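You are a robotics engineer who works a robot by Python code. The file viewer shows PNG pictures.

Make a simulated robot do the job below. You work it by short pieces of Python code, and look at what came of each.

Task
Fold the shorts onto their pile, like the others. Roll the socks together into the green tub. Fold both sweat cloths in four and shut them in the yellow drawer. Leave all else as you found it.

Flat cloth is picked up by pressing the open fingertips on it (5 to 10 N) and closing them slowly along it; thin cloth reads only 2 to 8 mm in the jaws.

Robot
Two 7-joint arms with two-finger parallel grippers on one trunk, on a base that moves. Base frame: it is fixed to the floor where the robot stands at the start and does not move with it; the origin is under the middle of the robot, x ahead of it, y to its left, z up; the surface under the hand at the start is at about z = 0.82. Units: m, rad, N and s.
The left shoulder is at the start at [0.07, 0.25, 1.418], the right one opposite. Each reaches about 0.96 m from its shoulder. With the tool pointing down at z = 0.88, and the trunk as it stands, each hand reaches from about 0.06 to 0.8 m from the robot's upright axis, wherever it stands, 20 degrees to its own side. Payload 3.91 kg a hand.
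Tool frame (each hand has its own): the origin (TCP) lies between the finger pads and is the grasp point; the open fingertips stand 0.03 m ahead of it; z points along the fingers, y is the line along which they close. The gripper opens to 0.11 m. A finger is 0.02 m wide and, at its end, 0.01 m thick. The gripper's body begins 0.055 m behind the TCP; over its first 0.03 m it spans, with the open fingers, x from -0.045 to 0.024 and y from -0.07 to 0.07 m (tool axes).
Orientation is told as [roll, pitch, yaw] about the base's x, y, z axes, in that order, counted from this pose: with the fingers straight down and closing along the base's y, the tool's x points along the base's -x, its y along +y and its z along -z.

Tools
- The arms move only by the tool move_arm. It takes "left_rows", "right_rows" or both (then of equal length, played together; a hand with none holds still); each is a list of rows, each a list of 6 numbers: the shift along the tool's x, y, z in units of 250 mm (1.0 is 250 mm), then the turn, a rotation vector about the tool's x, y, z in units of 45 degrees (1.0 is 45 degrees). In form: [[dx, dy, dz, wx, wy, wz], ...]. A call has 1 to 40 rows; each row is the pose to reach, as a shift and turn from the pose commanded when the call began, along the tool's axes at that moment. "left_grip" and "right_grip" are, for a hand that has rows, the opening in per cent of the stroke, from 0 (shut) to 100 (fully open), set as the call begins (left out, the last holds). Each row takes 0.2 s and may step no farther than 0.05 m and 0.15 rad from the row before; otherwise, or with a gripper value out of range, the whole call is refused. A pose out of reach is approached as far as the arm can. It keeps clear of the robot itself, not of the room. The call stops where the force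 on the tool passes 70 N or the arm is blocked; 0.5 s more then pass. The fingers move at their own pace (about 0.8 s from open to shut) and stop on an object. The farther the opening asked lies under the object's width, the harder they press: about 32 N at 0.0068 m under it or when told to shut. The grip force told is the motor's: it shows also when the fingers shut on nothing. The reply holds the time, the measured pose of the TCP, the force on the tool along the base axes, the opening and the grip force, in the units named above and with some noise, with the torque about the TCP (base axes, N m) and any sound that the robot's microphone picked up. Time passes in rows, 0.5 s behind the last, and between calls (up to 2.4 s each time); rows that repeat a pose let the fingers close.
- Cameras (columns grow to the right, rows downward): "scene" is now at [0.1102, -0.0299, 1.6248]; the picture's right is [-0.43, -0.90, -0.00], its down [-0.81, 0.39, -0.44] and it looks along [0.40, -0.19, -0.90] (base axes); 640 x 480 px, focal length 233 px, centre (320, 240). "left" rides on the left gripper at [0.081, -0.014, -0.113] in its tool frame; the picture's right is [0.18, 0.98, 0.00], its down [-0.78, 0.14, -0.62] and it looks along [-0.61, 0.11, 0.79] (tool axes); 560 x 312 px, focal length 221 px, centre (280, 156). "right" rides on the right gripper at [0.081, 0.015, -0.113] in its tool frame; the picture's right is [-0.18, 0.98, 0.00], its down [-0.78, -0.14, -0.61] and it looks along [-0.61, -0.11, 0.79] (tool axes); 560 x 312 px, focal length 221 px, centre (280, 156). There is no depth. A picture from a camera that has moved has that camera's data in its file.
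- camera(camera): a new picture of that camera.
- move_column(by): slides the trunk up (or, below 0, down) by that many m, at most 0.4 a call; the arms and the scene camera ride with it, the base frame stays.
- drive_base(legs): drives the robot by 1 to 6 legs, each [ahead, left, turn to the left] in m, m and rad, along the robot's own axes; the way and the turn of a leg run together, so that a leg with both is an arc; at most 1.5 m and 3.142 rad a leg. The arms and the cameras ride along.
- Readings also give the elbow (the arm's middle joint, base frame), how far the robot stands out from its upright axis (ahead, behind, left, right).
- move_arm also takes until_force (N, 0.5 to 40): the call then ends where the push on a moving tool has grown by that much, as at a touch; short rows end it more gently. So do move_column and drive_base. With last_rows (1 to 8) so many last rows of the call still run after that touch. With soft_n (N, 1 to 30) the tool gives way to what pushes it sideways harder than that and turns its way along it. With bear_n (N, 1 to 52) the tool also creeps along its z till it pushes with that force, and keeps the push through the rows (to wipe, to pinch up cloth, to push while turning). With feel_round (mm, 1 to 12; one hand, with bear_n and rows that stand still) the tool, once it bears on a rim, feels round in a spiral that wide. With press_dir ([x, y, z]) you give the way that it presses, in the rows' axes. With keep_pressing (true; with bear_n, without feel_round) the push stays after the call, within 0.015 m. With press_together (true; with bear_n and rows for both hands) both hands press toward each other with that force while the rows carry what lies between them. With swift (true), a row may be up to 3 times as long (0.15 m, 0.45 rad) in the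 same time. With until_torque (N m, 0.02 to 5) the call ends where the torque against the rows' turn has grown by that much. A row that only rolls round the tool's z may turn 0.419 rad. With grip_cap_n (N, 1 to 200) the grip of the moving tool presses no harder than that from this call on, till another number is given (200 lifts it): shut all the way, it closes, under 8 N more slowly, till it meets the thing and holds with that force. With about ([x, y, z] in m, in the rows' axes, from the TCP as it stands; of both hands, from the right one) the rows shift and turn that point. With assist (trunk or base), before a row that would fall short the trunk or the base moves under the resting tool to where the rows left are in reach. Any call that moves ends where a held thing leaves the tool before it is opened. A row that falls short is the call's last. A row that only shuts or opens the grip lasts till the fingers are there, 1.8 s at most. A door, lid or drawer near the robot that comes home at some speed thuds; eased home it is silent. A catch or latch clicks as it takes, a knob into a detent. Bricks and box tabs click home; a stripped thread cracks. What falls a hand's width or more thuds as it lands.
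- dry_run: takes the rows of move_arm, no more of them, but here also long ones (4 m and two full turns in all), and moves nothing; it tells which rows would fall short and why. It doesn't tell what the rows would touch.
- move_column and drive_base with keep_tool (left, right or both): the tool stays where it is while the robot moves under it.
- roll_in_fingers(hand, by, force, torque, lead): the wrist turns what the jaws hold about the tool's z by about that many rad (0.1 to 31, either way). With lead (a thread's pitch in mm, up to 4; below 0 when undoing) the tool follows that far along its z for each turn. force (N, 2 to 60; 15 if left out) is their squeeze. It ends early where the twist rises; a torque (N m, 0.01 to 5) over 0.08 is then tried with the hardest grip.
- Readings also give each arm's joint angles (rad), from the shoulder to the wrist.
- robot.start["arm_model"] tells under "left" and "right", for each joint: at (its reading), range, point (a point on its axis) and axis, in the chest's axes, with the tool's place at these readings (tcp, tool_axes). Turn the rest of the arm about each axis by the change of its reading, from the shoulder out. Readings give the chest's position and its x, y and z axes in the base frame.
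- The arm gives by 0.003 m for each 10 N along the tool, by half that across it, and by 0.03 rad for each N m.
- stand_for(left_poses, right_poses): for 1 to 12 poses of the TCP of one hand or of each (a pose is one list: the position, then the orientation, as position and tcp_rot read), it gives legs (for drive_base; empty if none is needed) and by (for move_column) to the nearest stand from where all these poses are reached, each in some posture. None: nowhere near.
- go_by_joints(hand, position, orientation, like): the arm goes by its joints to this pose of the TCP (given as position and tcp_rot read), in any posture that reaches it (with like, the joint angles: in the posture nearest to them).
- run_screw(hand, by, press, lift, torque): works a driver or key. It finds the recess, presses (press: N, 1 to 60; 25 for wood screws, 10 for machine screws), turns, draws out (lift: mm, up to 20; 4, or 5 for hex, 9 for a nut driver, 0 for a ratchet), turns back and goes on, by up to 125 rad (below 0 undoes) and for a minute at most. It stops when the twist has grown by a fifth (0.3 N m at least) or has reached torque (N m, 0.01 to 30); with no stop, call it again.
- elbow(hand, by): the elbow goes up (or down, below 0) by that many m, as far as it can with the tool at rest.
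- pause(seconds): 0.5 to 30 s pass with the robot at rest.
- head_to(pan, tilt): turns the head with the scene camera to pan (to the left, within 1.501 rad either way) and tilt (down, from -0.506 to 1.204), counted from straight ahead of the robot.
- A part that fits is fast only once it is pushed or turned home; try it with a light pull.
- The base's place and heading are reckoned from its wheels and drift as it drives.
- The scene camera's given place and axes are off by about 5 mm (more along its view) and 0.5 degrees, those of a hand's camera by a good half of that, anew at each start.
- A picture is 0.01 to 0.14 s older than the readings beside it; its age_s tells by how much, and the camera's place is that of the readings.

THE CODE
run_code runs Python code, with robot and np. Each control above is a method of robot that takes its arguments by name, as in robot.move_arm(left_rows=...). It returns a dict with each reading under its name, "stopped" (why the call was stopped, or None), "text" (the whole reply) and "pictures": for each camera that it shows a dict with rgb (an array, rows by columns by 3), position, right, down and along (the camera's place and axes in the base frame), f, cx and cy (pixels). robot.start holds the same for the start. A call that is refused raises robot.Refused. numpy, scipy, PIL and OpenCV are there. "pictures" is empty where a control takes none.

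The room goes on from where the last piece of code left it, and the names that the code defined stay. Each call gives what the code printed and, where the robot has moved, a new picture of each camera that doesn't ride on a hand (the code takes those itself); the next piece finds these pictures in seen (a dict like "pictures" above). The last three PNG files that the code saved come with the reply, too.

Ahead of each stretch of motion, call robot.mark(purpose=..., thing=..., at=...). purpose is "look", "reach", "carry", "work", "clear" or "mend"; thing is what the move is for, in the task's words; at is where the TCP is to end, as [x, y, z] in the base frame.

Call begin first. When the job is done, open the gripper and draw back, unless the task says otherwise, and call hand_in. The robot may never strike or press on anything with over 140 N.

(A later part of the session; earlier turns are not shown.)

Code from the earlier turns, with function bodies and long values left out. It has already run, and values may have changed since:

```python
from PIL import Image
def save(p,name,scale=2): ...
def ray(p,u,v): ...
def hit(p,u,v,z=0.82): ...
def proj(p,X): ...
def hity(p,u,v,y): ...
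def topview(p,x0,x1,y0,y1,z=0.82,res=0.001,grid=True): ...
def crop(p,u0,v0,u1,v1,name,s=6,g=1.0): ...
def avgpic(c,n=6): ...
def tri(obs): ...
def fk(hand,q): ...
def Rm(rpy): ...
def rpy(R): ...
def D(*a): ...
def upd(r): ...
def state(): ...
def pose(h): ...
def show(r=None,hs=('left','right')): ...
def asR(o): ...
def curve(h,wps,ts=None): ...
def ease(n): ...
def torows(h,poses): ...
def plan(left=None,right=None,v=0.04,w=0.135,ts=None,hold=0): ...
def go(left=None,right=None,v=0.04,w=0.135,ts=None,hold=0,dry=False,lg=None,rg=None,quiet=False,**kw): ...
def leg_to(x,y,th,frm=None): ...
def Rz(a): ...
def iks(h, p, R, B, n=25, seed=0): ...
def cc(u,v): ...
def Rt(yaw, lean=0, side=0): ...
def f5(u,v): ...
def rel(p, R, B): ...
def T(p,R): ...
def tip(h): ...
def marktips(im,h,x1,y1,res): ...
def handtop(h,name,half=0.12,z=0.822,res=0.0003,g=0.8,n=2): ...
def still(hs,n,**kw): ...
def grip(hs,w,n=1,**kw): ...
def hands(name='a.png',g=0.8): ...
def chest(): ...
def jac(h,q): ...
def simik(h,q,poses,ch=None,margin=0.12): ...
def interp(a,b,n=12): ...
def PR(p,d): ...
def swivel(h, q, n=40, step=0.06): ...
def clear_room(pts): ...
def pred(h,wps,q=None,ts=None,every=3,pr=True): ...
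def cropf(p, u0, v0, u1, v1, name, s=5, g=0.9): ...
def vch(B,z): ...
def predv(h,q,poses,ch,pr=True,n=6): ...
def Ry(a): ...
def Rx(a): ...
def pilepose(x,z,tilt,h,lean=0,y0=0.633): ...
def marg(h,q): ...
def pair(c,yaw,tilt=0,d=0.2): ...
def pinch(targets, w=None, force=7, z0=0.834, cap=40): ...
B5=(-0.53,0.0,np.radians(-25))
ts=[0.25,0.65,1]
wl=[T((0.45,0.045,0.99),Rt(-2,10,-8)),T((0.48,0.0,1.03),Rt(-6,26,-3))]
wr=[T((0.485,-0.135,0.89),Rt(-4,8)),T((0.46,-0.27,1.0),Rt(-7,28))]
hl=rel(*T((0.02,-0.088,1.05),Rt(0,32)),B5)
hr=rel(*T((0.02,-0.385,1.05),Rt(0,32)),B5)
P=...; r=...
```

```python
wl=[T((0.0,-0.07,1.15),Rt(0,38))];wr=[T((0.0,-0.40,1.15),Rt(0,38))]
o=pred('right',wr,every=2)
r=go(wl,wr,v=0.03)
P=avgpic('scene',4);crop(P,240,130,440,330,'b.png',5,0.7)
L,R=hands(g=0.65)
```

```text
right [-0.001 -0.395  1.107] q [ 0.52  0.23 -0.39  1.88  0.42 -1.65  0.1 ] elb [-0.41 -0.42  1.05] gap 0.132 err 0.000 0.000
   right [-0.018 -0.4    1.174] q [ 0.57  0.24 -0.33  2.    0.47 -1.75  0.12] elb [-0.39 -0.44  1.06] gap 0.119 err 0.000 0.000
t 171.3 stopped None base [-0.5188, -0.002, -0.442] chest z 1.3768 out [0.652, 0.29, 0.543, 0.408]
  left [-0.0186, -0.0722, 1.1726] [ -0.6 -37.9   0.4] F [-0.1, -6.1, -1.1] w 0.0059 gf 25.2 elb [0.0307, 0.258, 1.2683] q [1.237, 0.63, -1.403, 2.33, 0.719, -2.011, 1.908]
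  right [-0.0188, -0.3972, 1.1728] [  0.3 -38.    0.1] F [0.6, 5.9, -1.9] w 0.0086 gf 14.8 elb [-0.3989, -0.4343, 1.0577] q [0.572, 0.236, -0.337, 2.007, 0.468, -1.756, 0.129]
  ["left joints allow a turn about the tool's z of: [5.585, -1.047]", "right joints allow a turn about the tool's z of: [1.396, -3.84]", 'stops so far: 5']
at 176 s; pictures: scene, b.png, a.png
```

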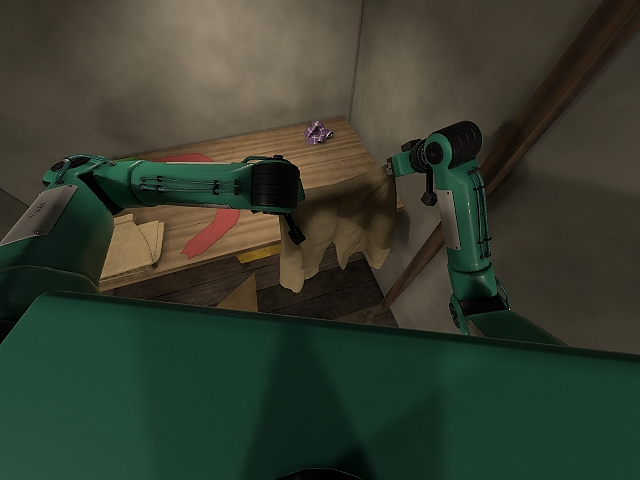

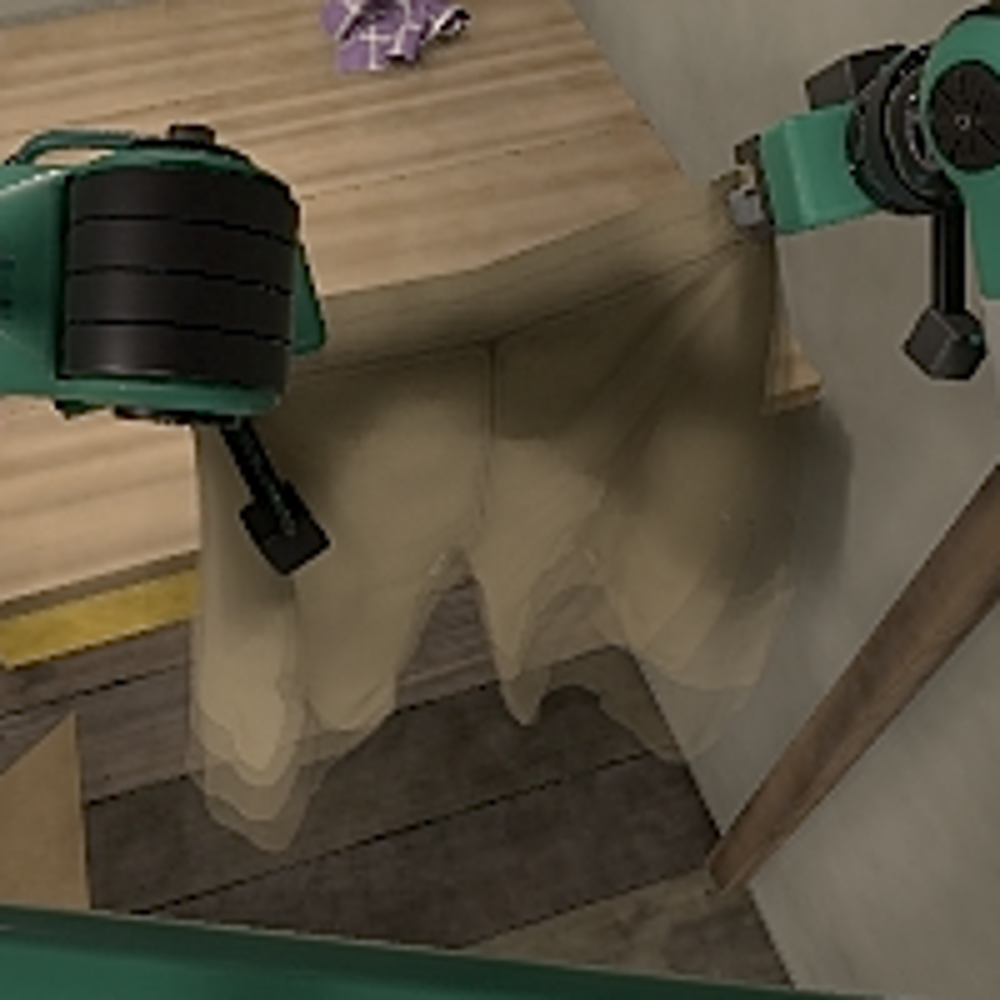

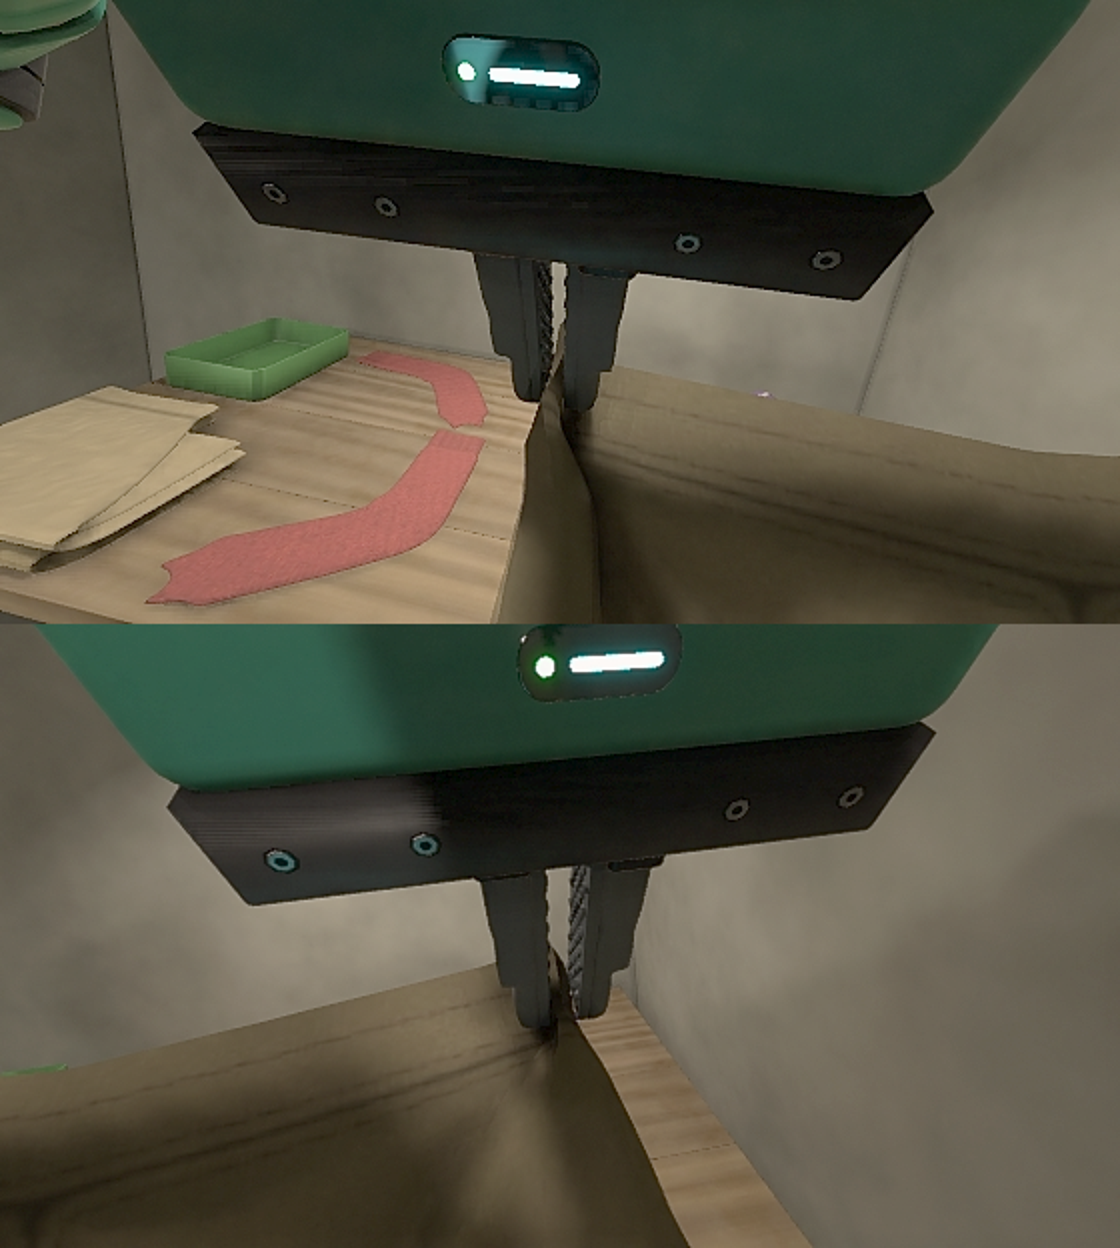

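```python
go([T((0.02,-0.082,1.10),Rt(0,36))],[T((0.02,-0.397,1.10),Rt(0,36))],v=0.025)
B6=(-0.135,0.0,np.radians(-25.3))
r=upd(robot.drive_base(legs=[leg_to(*B6)]));show()
wl=[T((0.51,-0.082,0.97),Rt(0,36)),T((0.605,-0.082,0.85),Rt(0,36))];wr=[T((0.51,-0.397,0.97),Rt(0,38)),T((0.605,-0.397,0.85),Rt(0,42))]
o=pred('right',wr,ts=[0.5,1],every=2);go(wl,wr,ts=[0.5,1],dry=True)
P=robot.camera(camera='scene')['pictures']['scene'];crop(P,180,100,460,340,'b.png',4)
```

```text
t 180.2 stopped None base [-0.5188, -0.002, -0.442] chest z 1.3779 out [0.672, 0.29, 0.543, 0.405]
  left [0.0031, -0.0784, 1.1224] [  0.7 -36.6  -0.4] F [-0.1, -2.1, -1.4] w 0.0058 gf 24.5 elb [0.0283, 0.2646, 1.2865] q [1.283, 0.646, -1.585, 2.234, 0.689, -1.836, 1.946]
  right [0.0033, -0.3984, 1.126] [ -0.3 -35.9  -0.1] F [-0.2, 2.9, -0.5] w 0.0085 gf 14.7 elb [-0.4018, -0.4242, 1.0549] q [0.539, 0.229, -0.377, 1.897, 0.421, -1.658, 0.103]
  ["left joints allow a turn about the tool's z of: [5.585, -1.222]", "right joints allow a turn about the tool's z of: [1.396, -4.538]", 'stops so far: 5']
t 183.5 stopped None base [-0.1431, -0.0069, -0.451] chest z 1.3795 out [0.673, 0.29, 0.543, 0.405]
  left [0.3814, -0.0902, 1.1213] [  0.7 -36.3  -1.3] F [0.0, -2.6, -0.1] w 0.0058 gf 24.6 elb [0.4123, 0.2535, 1.2884] q [1.281, 0.646, -1.583, 2.232, 0.689, -1.836, 1.944]
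  right [0.3773, -0.4107, 1.1242] [ -0.3 -35.9  -1. ] F [-0.2, 1.4, -0.8] w 0.0085 gf 14.6 elb [-0.0307, -0.4332, 1.051] q [0.539, 0.229, -0.377, 1.894, 0.421, -1.655, 0.101]
  ['stops so far: 5']
   right [ 0.39  -0.409  1.11 ] q [ 0.54  0.21 -0.39  1.84  0.41 -1.6   0.09] elb [-0.03 -0.43  1.05] gap 0.093 err 0.000 0.000
   right [ 0.439 -0.401  1.056] q [ 0.55  0.16 -0.43  1.64  0.36 -1.41  0.05] elb [-0.01 -0.41  1.05] gap 0.114 err 0.000 0.000
   right [ 0.484 -0.397  1.003] q [ 0.58  0.1  -0.46  1.41  0.34 -1.23  0.01] elb [ 0.01 -0.39  1.06] gap 0.135 err 0.000 0.000
   right [ 0.525 -0.397  0.951] q [ 0.63  0.04 -0.47  1.15  0.33 -1.02 -0.04] elb [ 0.04 -0.38  1.07] gap 0.159 err 0.000 0.000
   right [ 0.564 -0.397  0.901] q [ 0.72 -0.04 -0.48  0.82  0.36 -0.78 -0.11] elb [ 0.07 -0.36  1.09] gap 0.183 err 0.000 0.000
   right [ 0.585 -0.397  0.872] q [ 0.82 -0.1  -0.47  0.54  0.42 -0.61 -0.2 ] elb [ 0.11 -0.35  1.12] gap 0.183 err 0.000 0.000
11 rows: every row is in reach
at 184 s; pictures: scene, b.png
```

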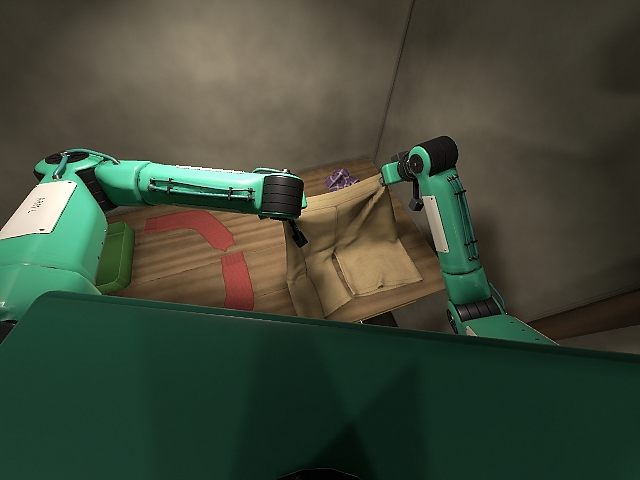

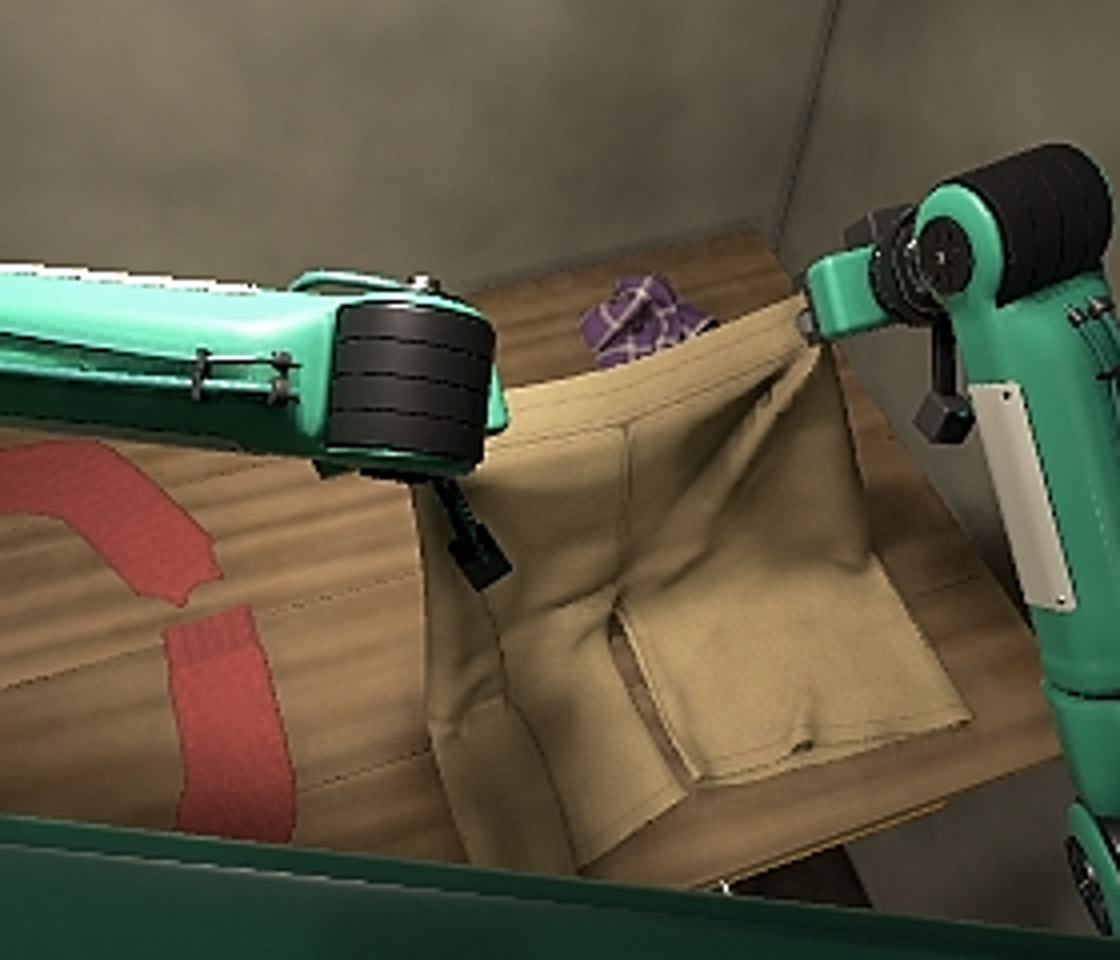

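```python
P=avgpic('scene',3)
Image.fromarray(topview(P,0.05,0.85,-0.65,0.2,res=0.0008,z=0.823)).save('top.png')
L,R=hands()
```

```text
at 184 s; pictures: top.png, a.png
```

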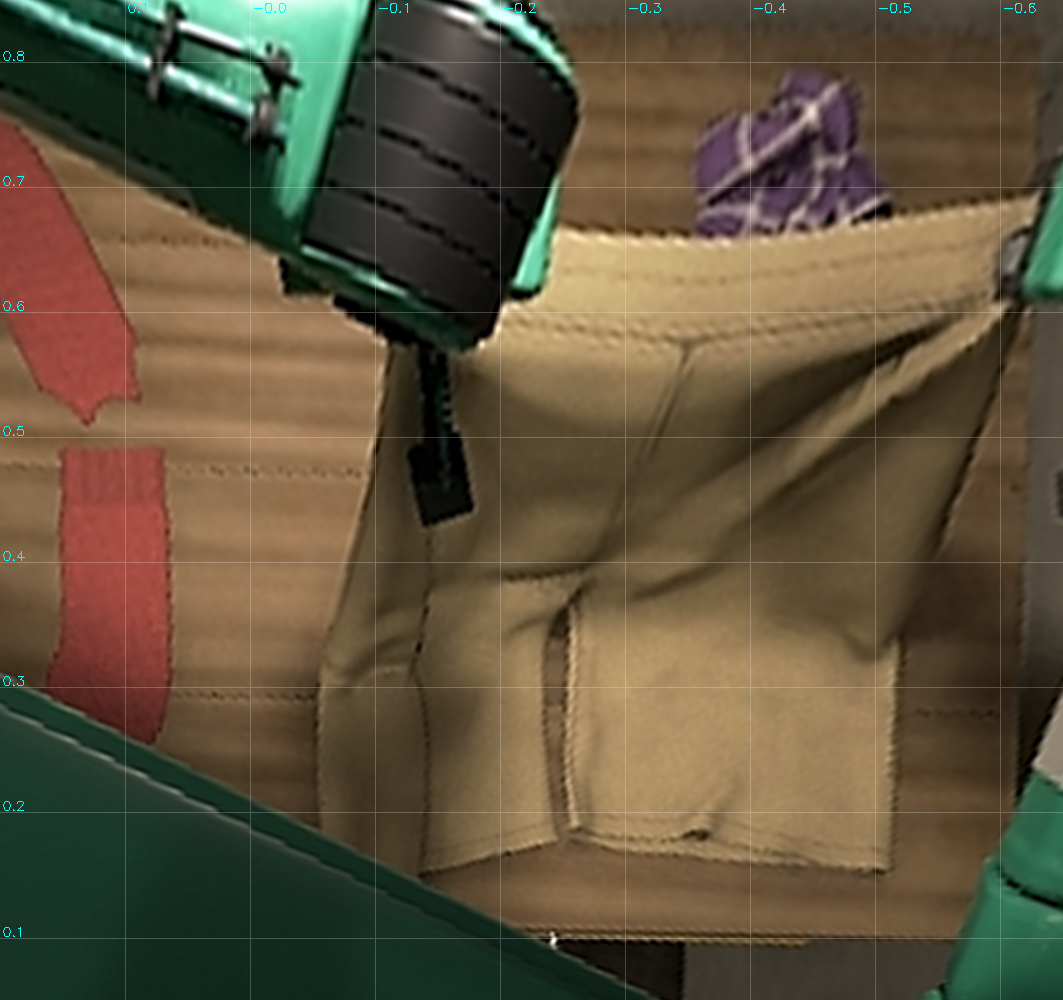

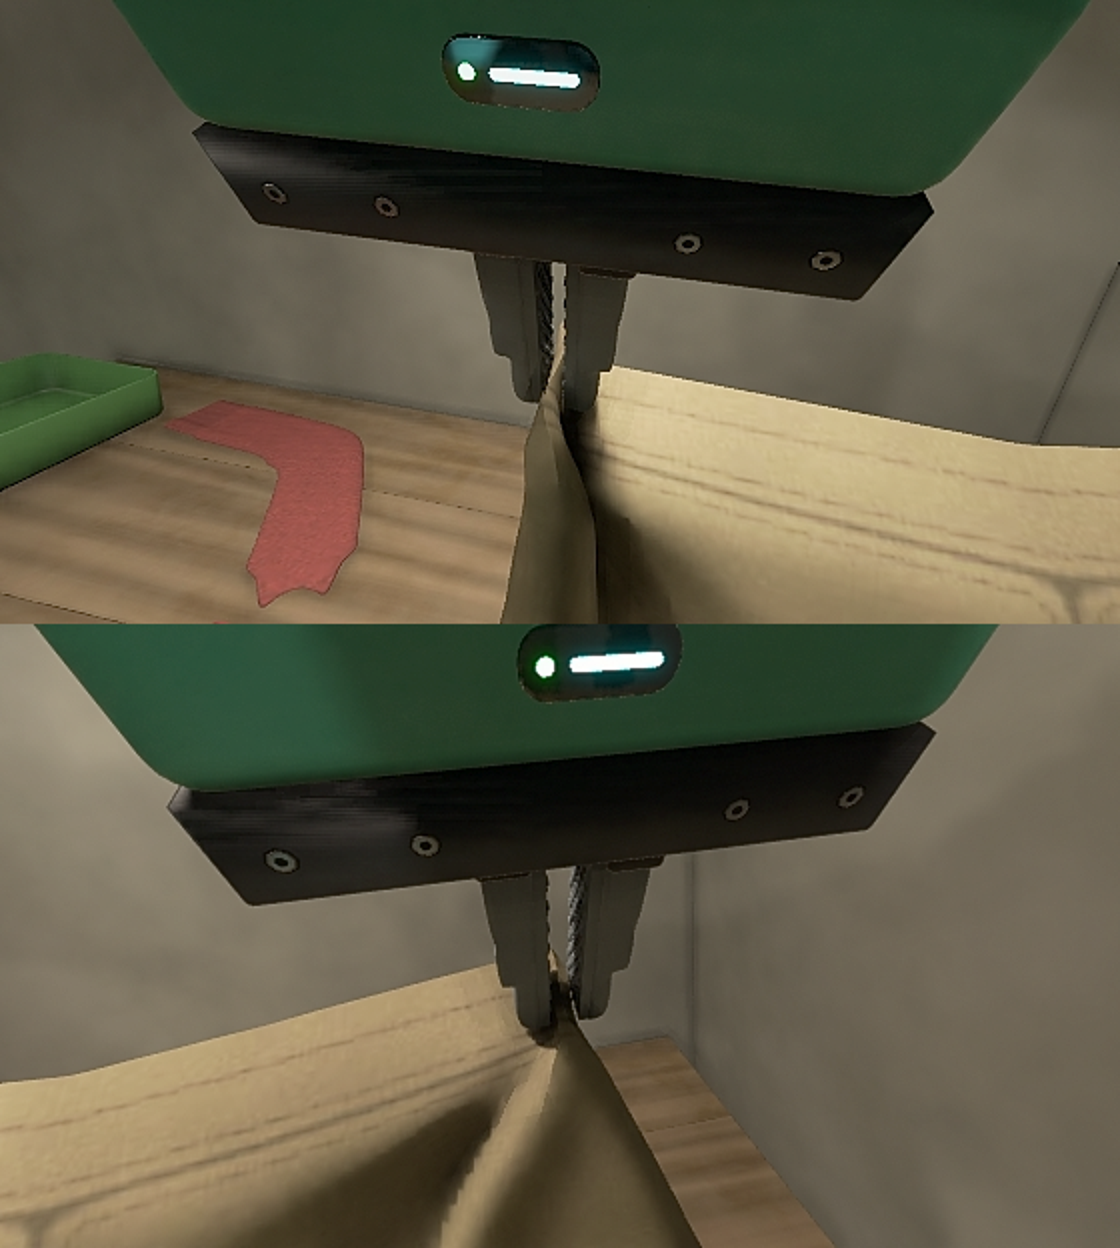

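```python
r=upd(robot.move_column(by=-0.07))
wl=[T((0.52,-0.05,0.965),Rt(0,36)),T((0.632,-0.015,0.842),Rt(0,36))];wr=[T((0.52,-0.365,0.965),Rt(0,38)),T((0.635,-0.328,0.845),Rt(0,40))]
r=go(wl,wr,ts=[0.45,1],dry=True)
if 'every row' in r['text']:
    go(wl,wr,ts=[0.45,1],v=0.028)
    P=avgpic('scene',3)
    Image.fromarray(topview(P,0.05,0.85,-0.65,0.2,res=0.0008,z=0.823)).save('top.png')
    L,R=hands()
```

```text
10 rows: every row is in reach
t 190.4 stopped None base [-0.1432, -0.0068, -0.451] chest z 1.3095 out [0.852, 0.29, 0.59, 0.317]
  left [0.6149, -0.0154, 0.8662] [ -0.1 -36.    0.1] F [-0.4, -0.7, 0.4] w 0.0058 gf 24.9 elb [0.388, 0.3043, 1.174] q [1.121, 0.763, -1.662, 1.522, 0.543, -1.084, 1.609]
  right [0.6146, -0.3282, 0.8696] [  0.  -39.8   0.1] F [-0.5, 0.2, 0.3] w 0.008 gf 14.3 elb [0.121, -0.3244, 1.0637] q [0.852, -0.175, -0.524, 0.665, 0.279, -0.799, 0.003]
  ["left joints allow a turn about the tool's z of: [5.061, -2.793]", "right joints allow a turn about the tool's z of: [1.396, -3.491]", 'stops so far: 5']
at 190 s; pictures: scene, top.png, a.png
```

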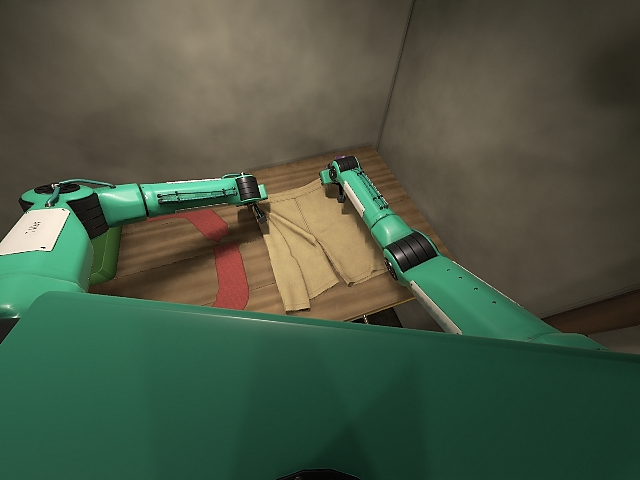

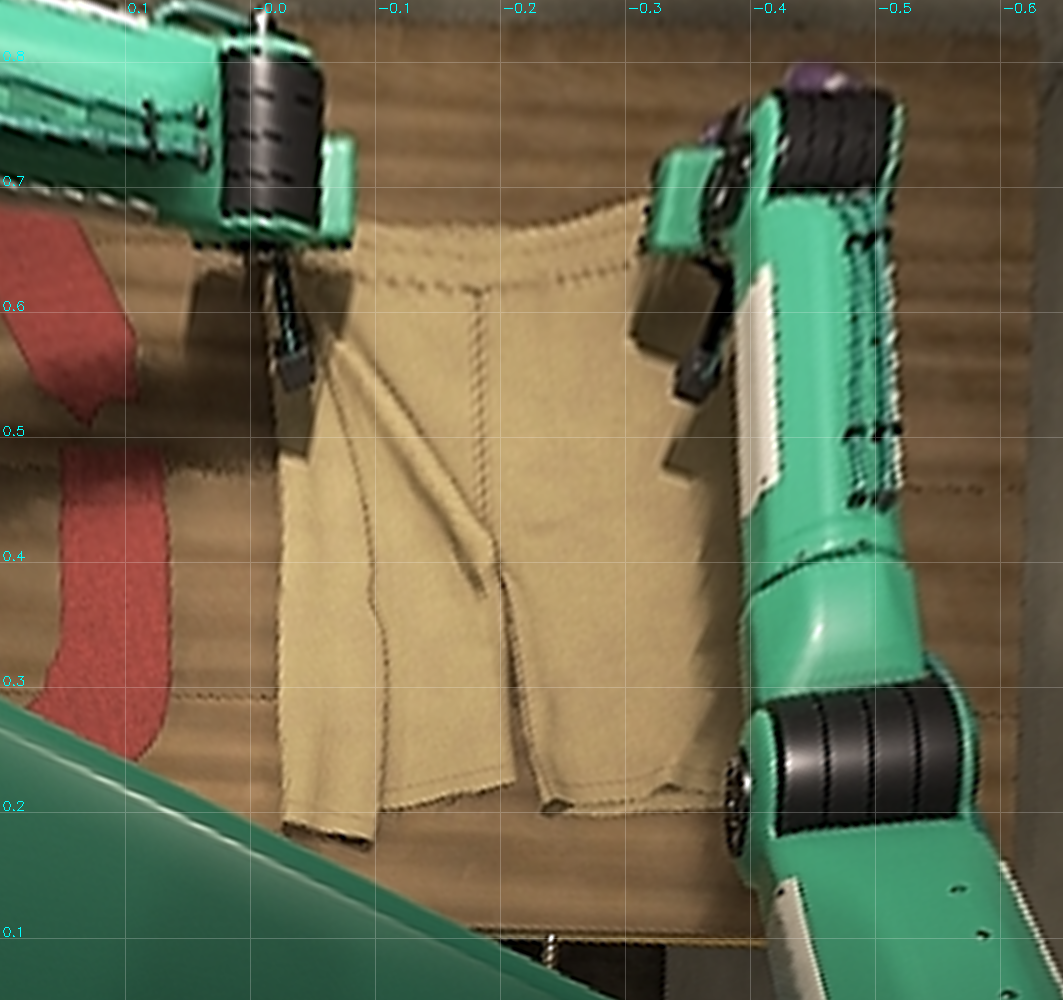

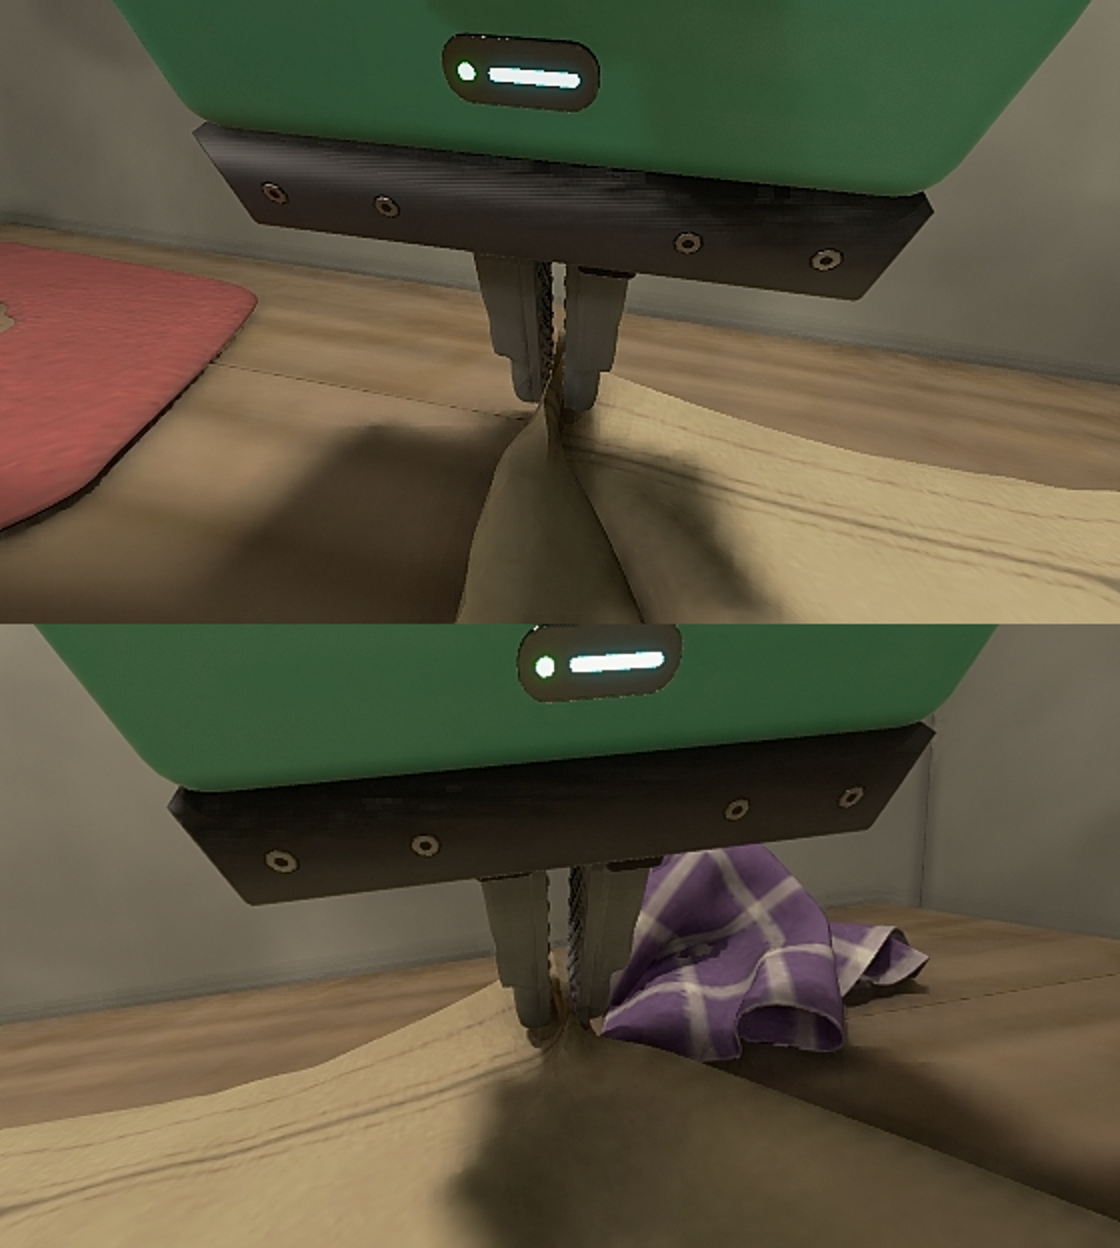

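```python
robot.mark(purpose="reach",thing="the shorts' left hem corner",at=[0.18,-0.075,0.853])
r=grip(('right',),0.028,n=2)
wr=[T((0.615,-0.322,0.885),Rt(0,38)),T((0.42,-0.24,0.91),Rt(0,22)),T((0.185,-0.08,0.865),Rt(0,8))]
o=pred('right',wr,every=3)
r=go(right=wr,dry=True)
if 'every row' in r['text']:
    go(right=wr,rg=0.035)
    P=avgpic('scene',3)
    Image.fromarray(topview(P,0.05,0.85,-0.65,0.2,res=0.0008,z=0.823)).save('top.png')
    R=handtop('right','b.png',half=0.12,z=0.826,res=0.0003);cropf(R,100,110,460,312,'a.png',3)
```

```text
right [ 0.608 -0.326  0.889] q [ 0.84 -0.16 -0.52  0.76  0.27 -0.88  0.02] elb [ 0.12 -0.33  1.06] gap 0.228 err 0.000 0.000
   right [ 0.539 -0.299  0.926] q [ 0.7  -0.09 -0.56  1.18  0.23 -1.26  0.12] elb [ 0.08 -0.34  1.02] gap 0.215 err 0.000 0.000
   right [ 0.436 -0.254  0.937] q [ 0.53 -0.05 -0.61  1.55  0.19 -1.59  0.21] elb [ 0.02 -0.33  0.97] gap 0.201 err 0.000 0.000
   right [ 0.348 -0.205  0.935] q [ 0.39 -0.04 -0.69  1.79  0.14 -1.79  0.29] elb [-0.03 -0.31  0.95] gap 0.210 err 0.000 0.000
   right [ 0.265 -0.148  0.922] q [ 0.25 -0.04 -0.81  1.94  0.08 -1.92  0.39] elb [-0.07 -0.28  0.93] gap 0.232 err 0.000 0.000
   right [ 0.191 -0.089  0.899] q [ 0.12 -0.04 -0.96  2.01  0.01 -1.97  0.51] elb [-0.12 -0.26  0.92] gap 0.255 err 0.000 0.000
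   right [ 0.181 -0.08   0.895] q [ 0.1  -0.04 -0.98  2.01 -0.01 -1.98  0.53] elb [-0.13 -0.25  0.91] gap 0.260 err 0.000 0.000
17 rows: every row is in reach
t 195.4 stopped None base [-0.1432, -0.0069, -0.451] chest z 1.3097 out [0.714, 0.29, 0.589, 0.314]
  right [0.1807, -0.0803, 0.8946] [ 0.1 -8.1 -0.3] F [-0.1, 0.4, -0.3] w 0.0351 gf 0.1 elb [-0.1328, -0.2448, 0.9147] q [0.075, -0.058, -0.962, 2.007, -0.045, -1.972, 0.496]
  ["right joints allow a turn about the tool's z of: [0.524, -5.061]", 'stops so far: 5']
at 195 s; pictures: scene, top.png, b.png, a.png
```

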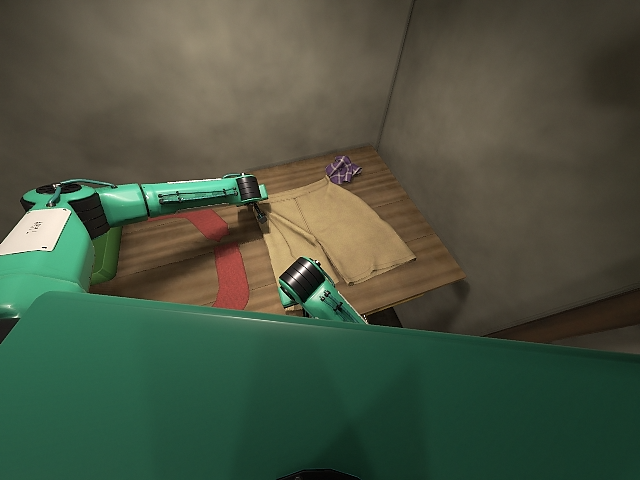

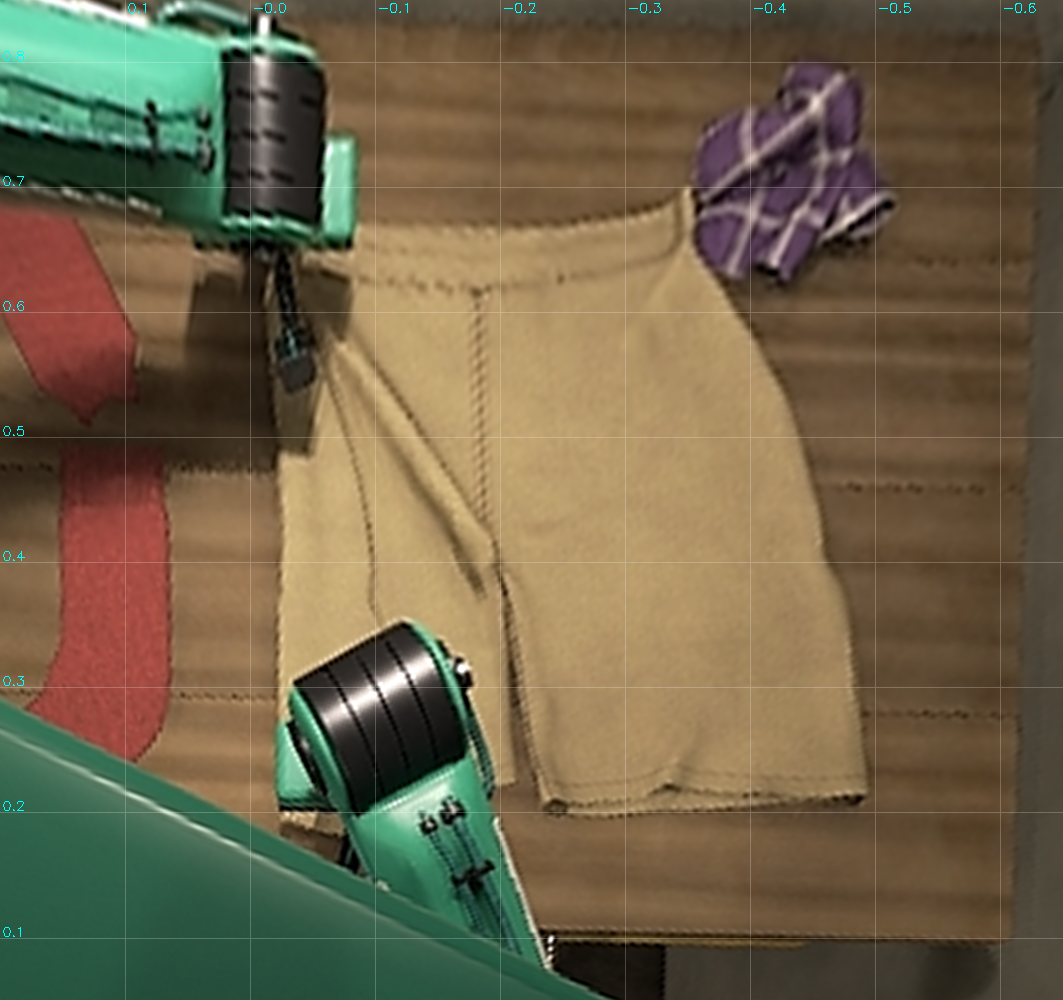

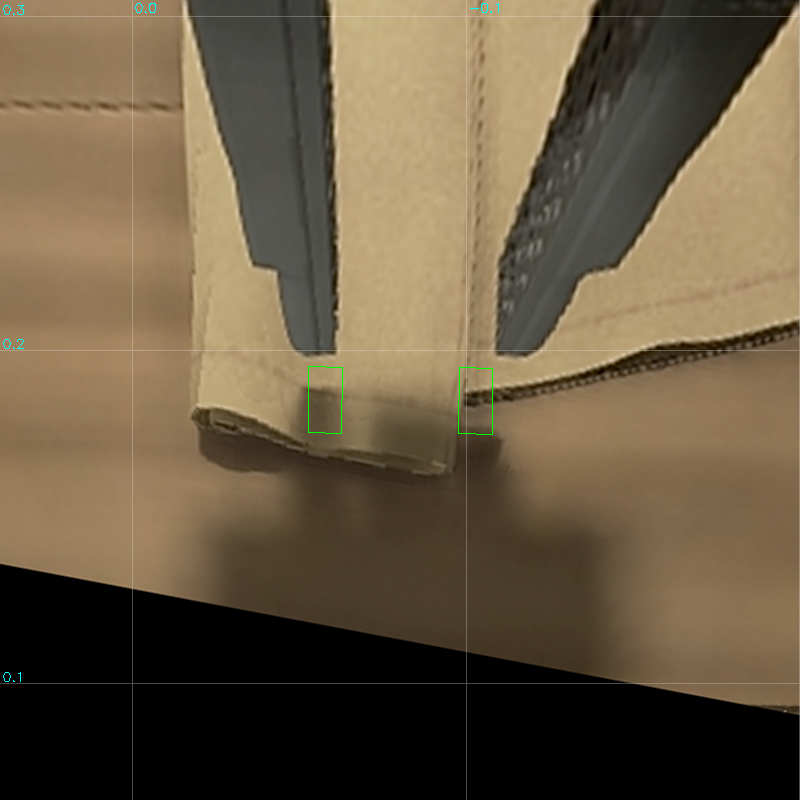

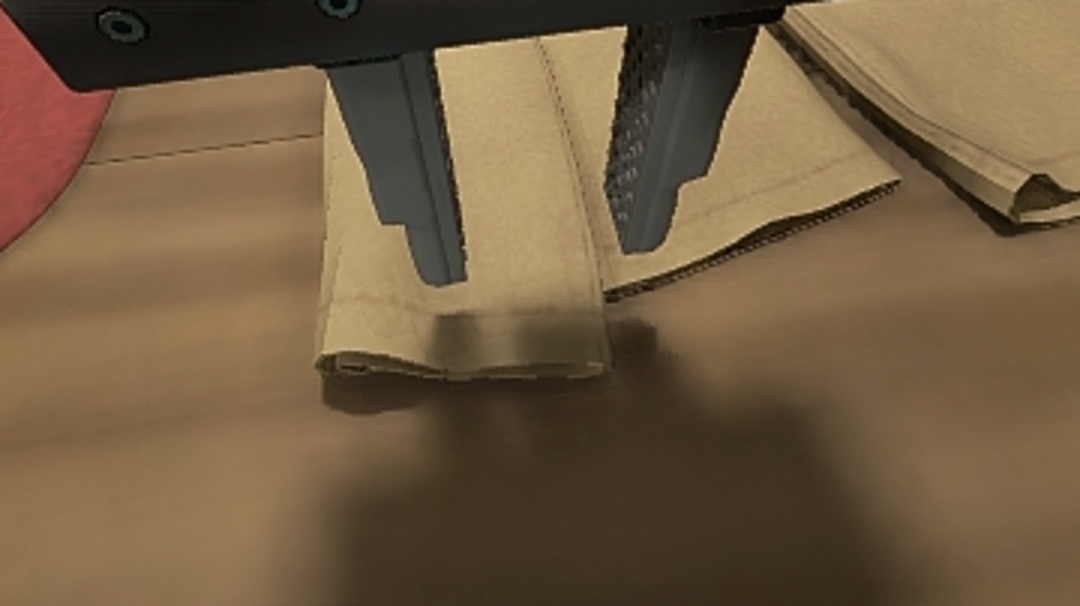

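```python
pinch({'right':((0.170,-0.077),Rt(0,2))},w=0.03)
robot.mark(purpose="work",thing="fold the shorts leg on leg",at=[0.17,-0.05,0.92])
go(right=[T((0.165,-0.065,0.865),Rt(0,8,5))],v=0.02)
R=avgpic('right',2);cropf(R,100,110,460,312,'a.png',3)
```

```text
pressed [(array([ 0.1692, -0.0778,  0.8229]), [-0.4, -0.9, 6.9])]
t 200.0 stopped None base [-0.1432, -0.0069, -0.451] chest z 1.3097 out [0.713, 0.29, 0.589, 0.315]
  right [0.1692, -0.076, 0.8536] [-0.1 -2.3  0.3] F [1.7, 1.3, 5.8] w 0.0001 gf 25.0 elb [-0.1491, -0.2432, 0.914] q [0.045, -0.051, -0.948, 1.92, -0.014, -1.95, 0.485]
  ["right joints allow a turn about the tool's z of: [0.524, -4.887]", 'stops so far: 5']
t 201.0 stopped None base [-0.1432, -0.0069, -0.451] chest z 1.3097 out [0.714, 0.29, 0.589, 0.316]
  right [0.1615, -0.0684, 0.8907] [ 5.  -7.6 -0.2] F [-0.3, 0.0, 0.1] w 0.0001 gf 25.0 elb [-0.1589, -0.2392, 0.9132] q [0.014, -0.044, -0.946, 2.051, -0.002, -1.932, 0.489]
  ["right joints allow a turn about the tool's z of: [0.524, -5.236]", 'stops so far: 5']
at 201 s; pictures: scene, a.png
```

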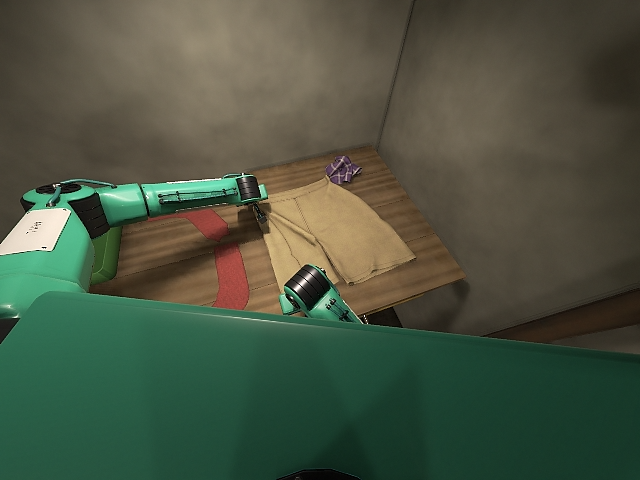

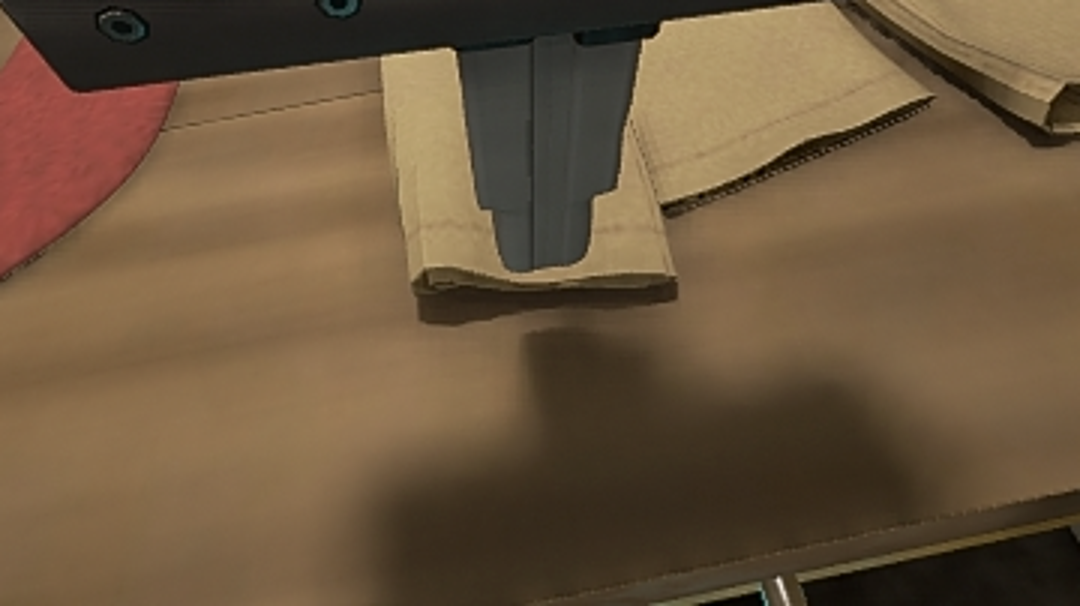

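```python
robot.mark(purpose="mend",thing="the shorts' turned-over left edge",at=[0.235,0.01,0.86])
go(right=[T((0.205,-0.12,0.855),Rt(0,4)),T((0.235,-0.135,0.8262),Rt(0,0))],v=0.025,hold=1); print(tip('right'))
go(right=[T((0.235,-0.03,0.8262),Rt(0,0)),T((0.232,0.012,0.829),Rt(0,0))],v=0.02);print(tip('right'))
R=avgpic('right',2);cropf(R,100,110,460,312,'a.png',3)
P=avgpic('scene',3)
Image.fromarray(topview(P,0.05,0.85,-0.65,0.2,res=0.0008,z=0.823)).save('top.png')
```

```text
t 203.0 stopped None base [-0.1432, -0.0068, -0.451] chest z 1.3097 out [0.713, 0.29, 0.589, 0.314]
  right [0.2336, -0.1341, 0.858] [-0.2 -0.2 -0.1] F [-0.6, 0.3, 0.8] w 0.0001 gf 24.6 elb [-0.0925, -0.2611, 0.922] q [0.183, -0.07, -0.803, 1.805, 0.087, -1.974, 0.386]
  ["right joints allow a turn about the tool's z of: [0.349, -4.363]", 'stops so far: 5']
[ 0.2337 -0.1342  0.828 ]
t 206.7 stopped None base [-0.1432, -0.0069, -0.451] chest z 1.3084 out [0.713, 0.29, 0.59, 0.313]
  right [0.2314, 0.012, 0.857] [-0.2 -0.2 -0.2] F [-0.4, 0.2, -0.6] w 0.0001 gf 25.0 elb [0.0989, -0.3324, 1.0426] q [0.834, -0.099, -1.625, 1.614, 0.831, -1.627, 1.262]
  ["right joints allow a turn about the tool's z of: [1.92, -4.538]", 'stops so far: 5']
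[0.2315 0.0119 0.827 ]
at 207 s; pictures: scene, a.png, top.png
```

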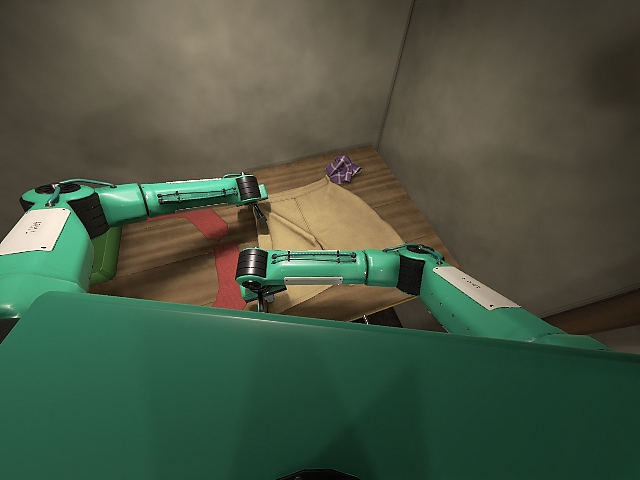

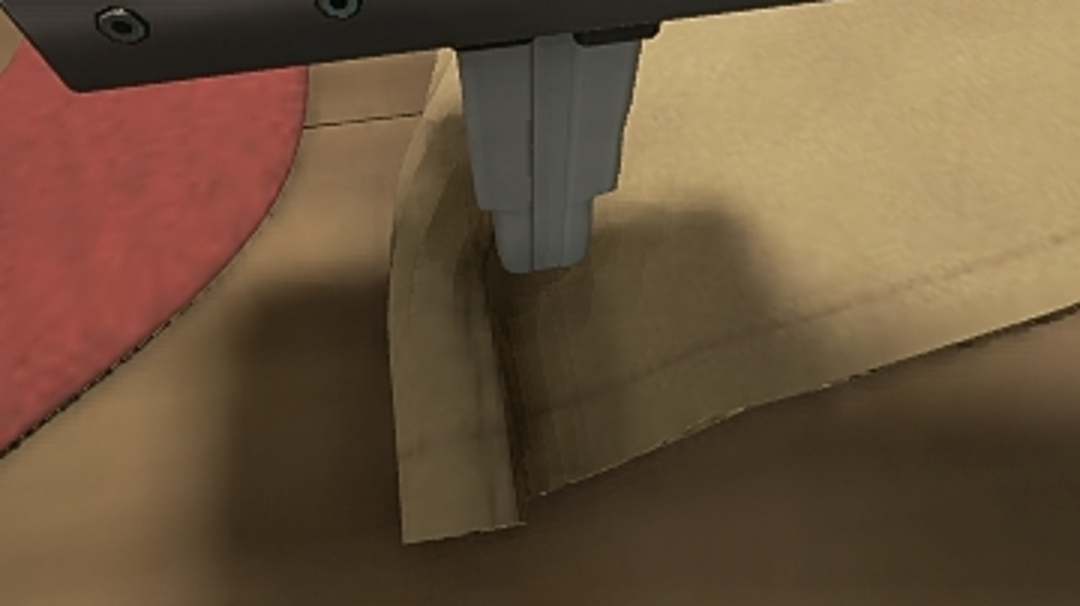

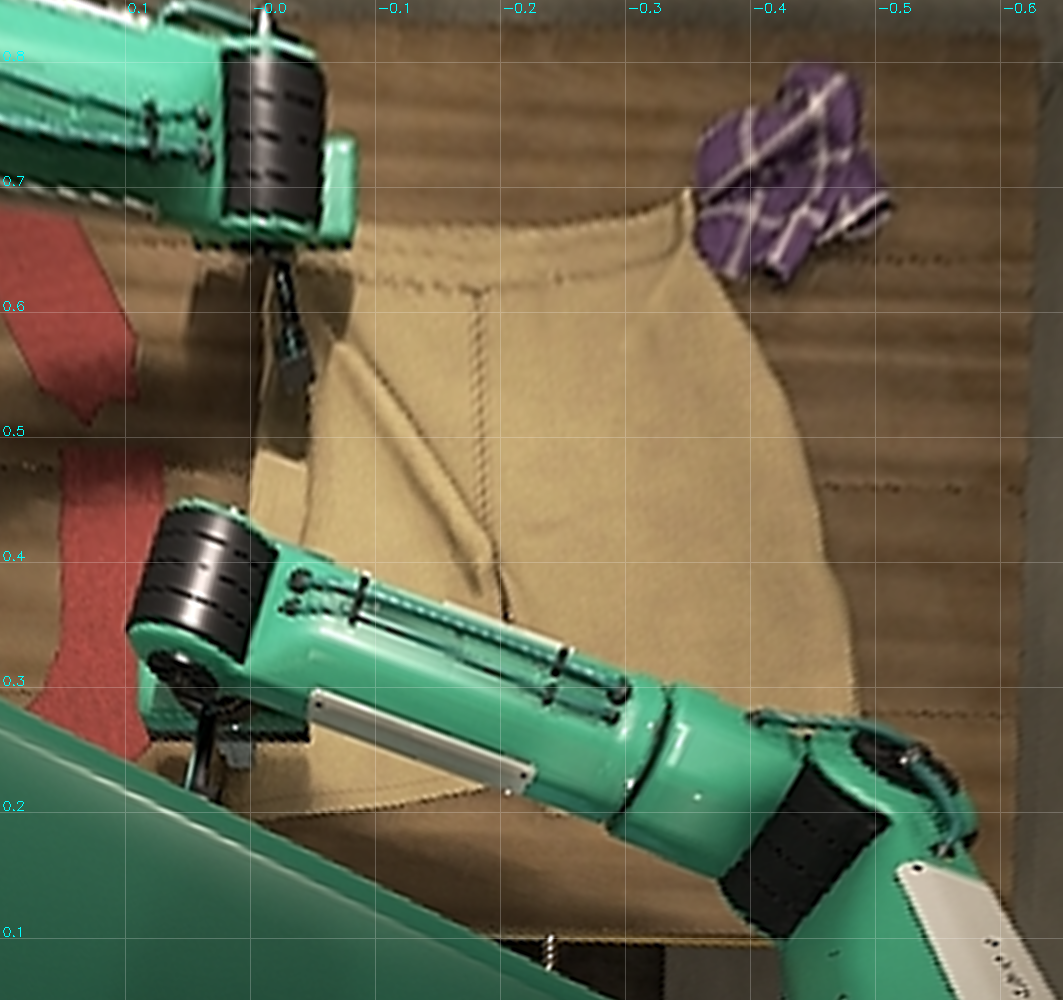

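```python
go(right=[T((0.228,0.052,0.8275),Rt(0,0))],v=0.015,quiet=True)
robot.mark(purpose="reach",thing="the shorts' left hem corner",at=[0.215,0.035,0.853])
go(right=[T((0.226,0.05,0.845),Rt(0,0)),T((0.215,0.035,0.86),Rt(0,2))],v=0.015,rg=0.045)
R=handtop('right','b.png',half=0.12,z=0.824,res=0.0003);cropf(R,100,110,460,312,'a.png',3)
```

```text
t 209.1 stopped None base [-0.1432, -0.0068, -0.451] chest z 1.3085 out [0.714, 0.29, 0.59, 0.315]
  right [0.2137, 0.0367, 0.8892] [ 0.1 -2.1  0.1] F [0.7, -0.5, -0.2] w 0.0454 gf 0.1 elb [0.1079, -0.3189, 1.0491] q [0.843, -0.148, -1.63, 1.682, 0.819, -1.691, 1.346]
  ["right joints allow a turn about the tool's z of: [1.571, -4.712]", 'stops so far: 5']
at 209 s; pictures: scene, b.png, a.png
```

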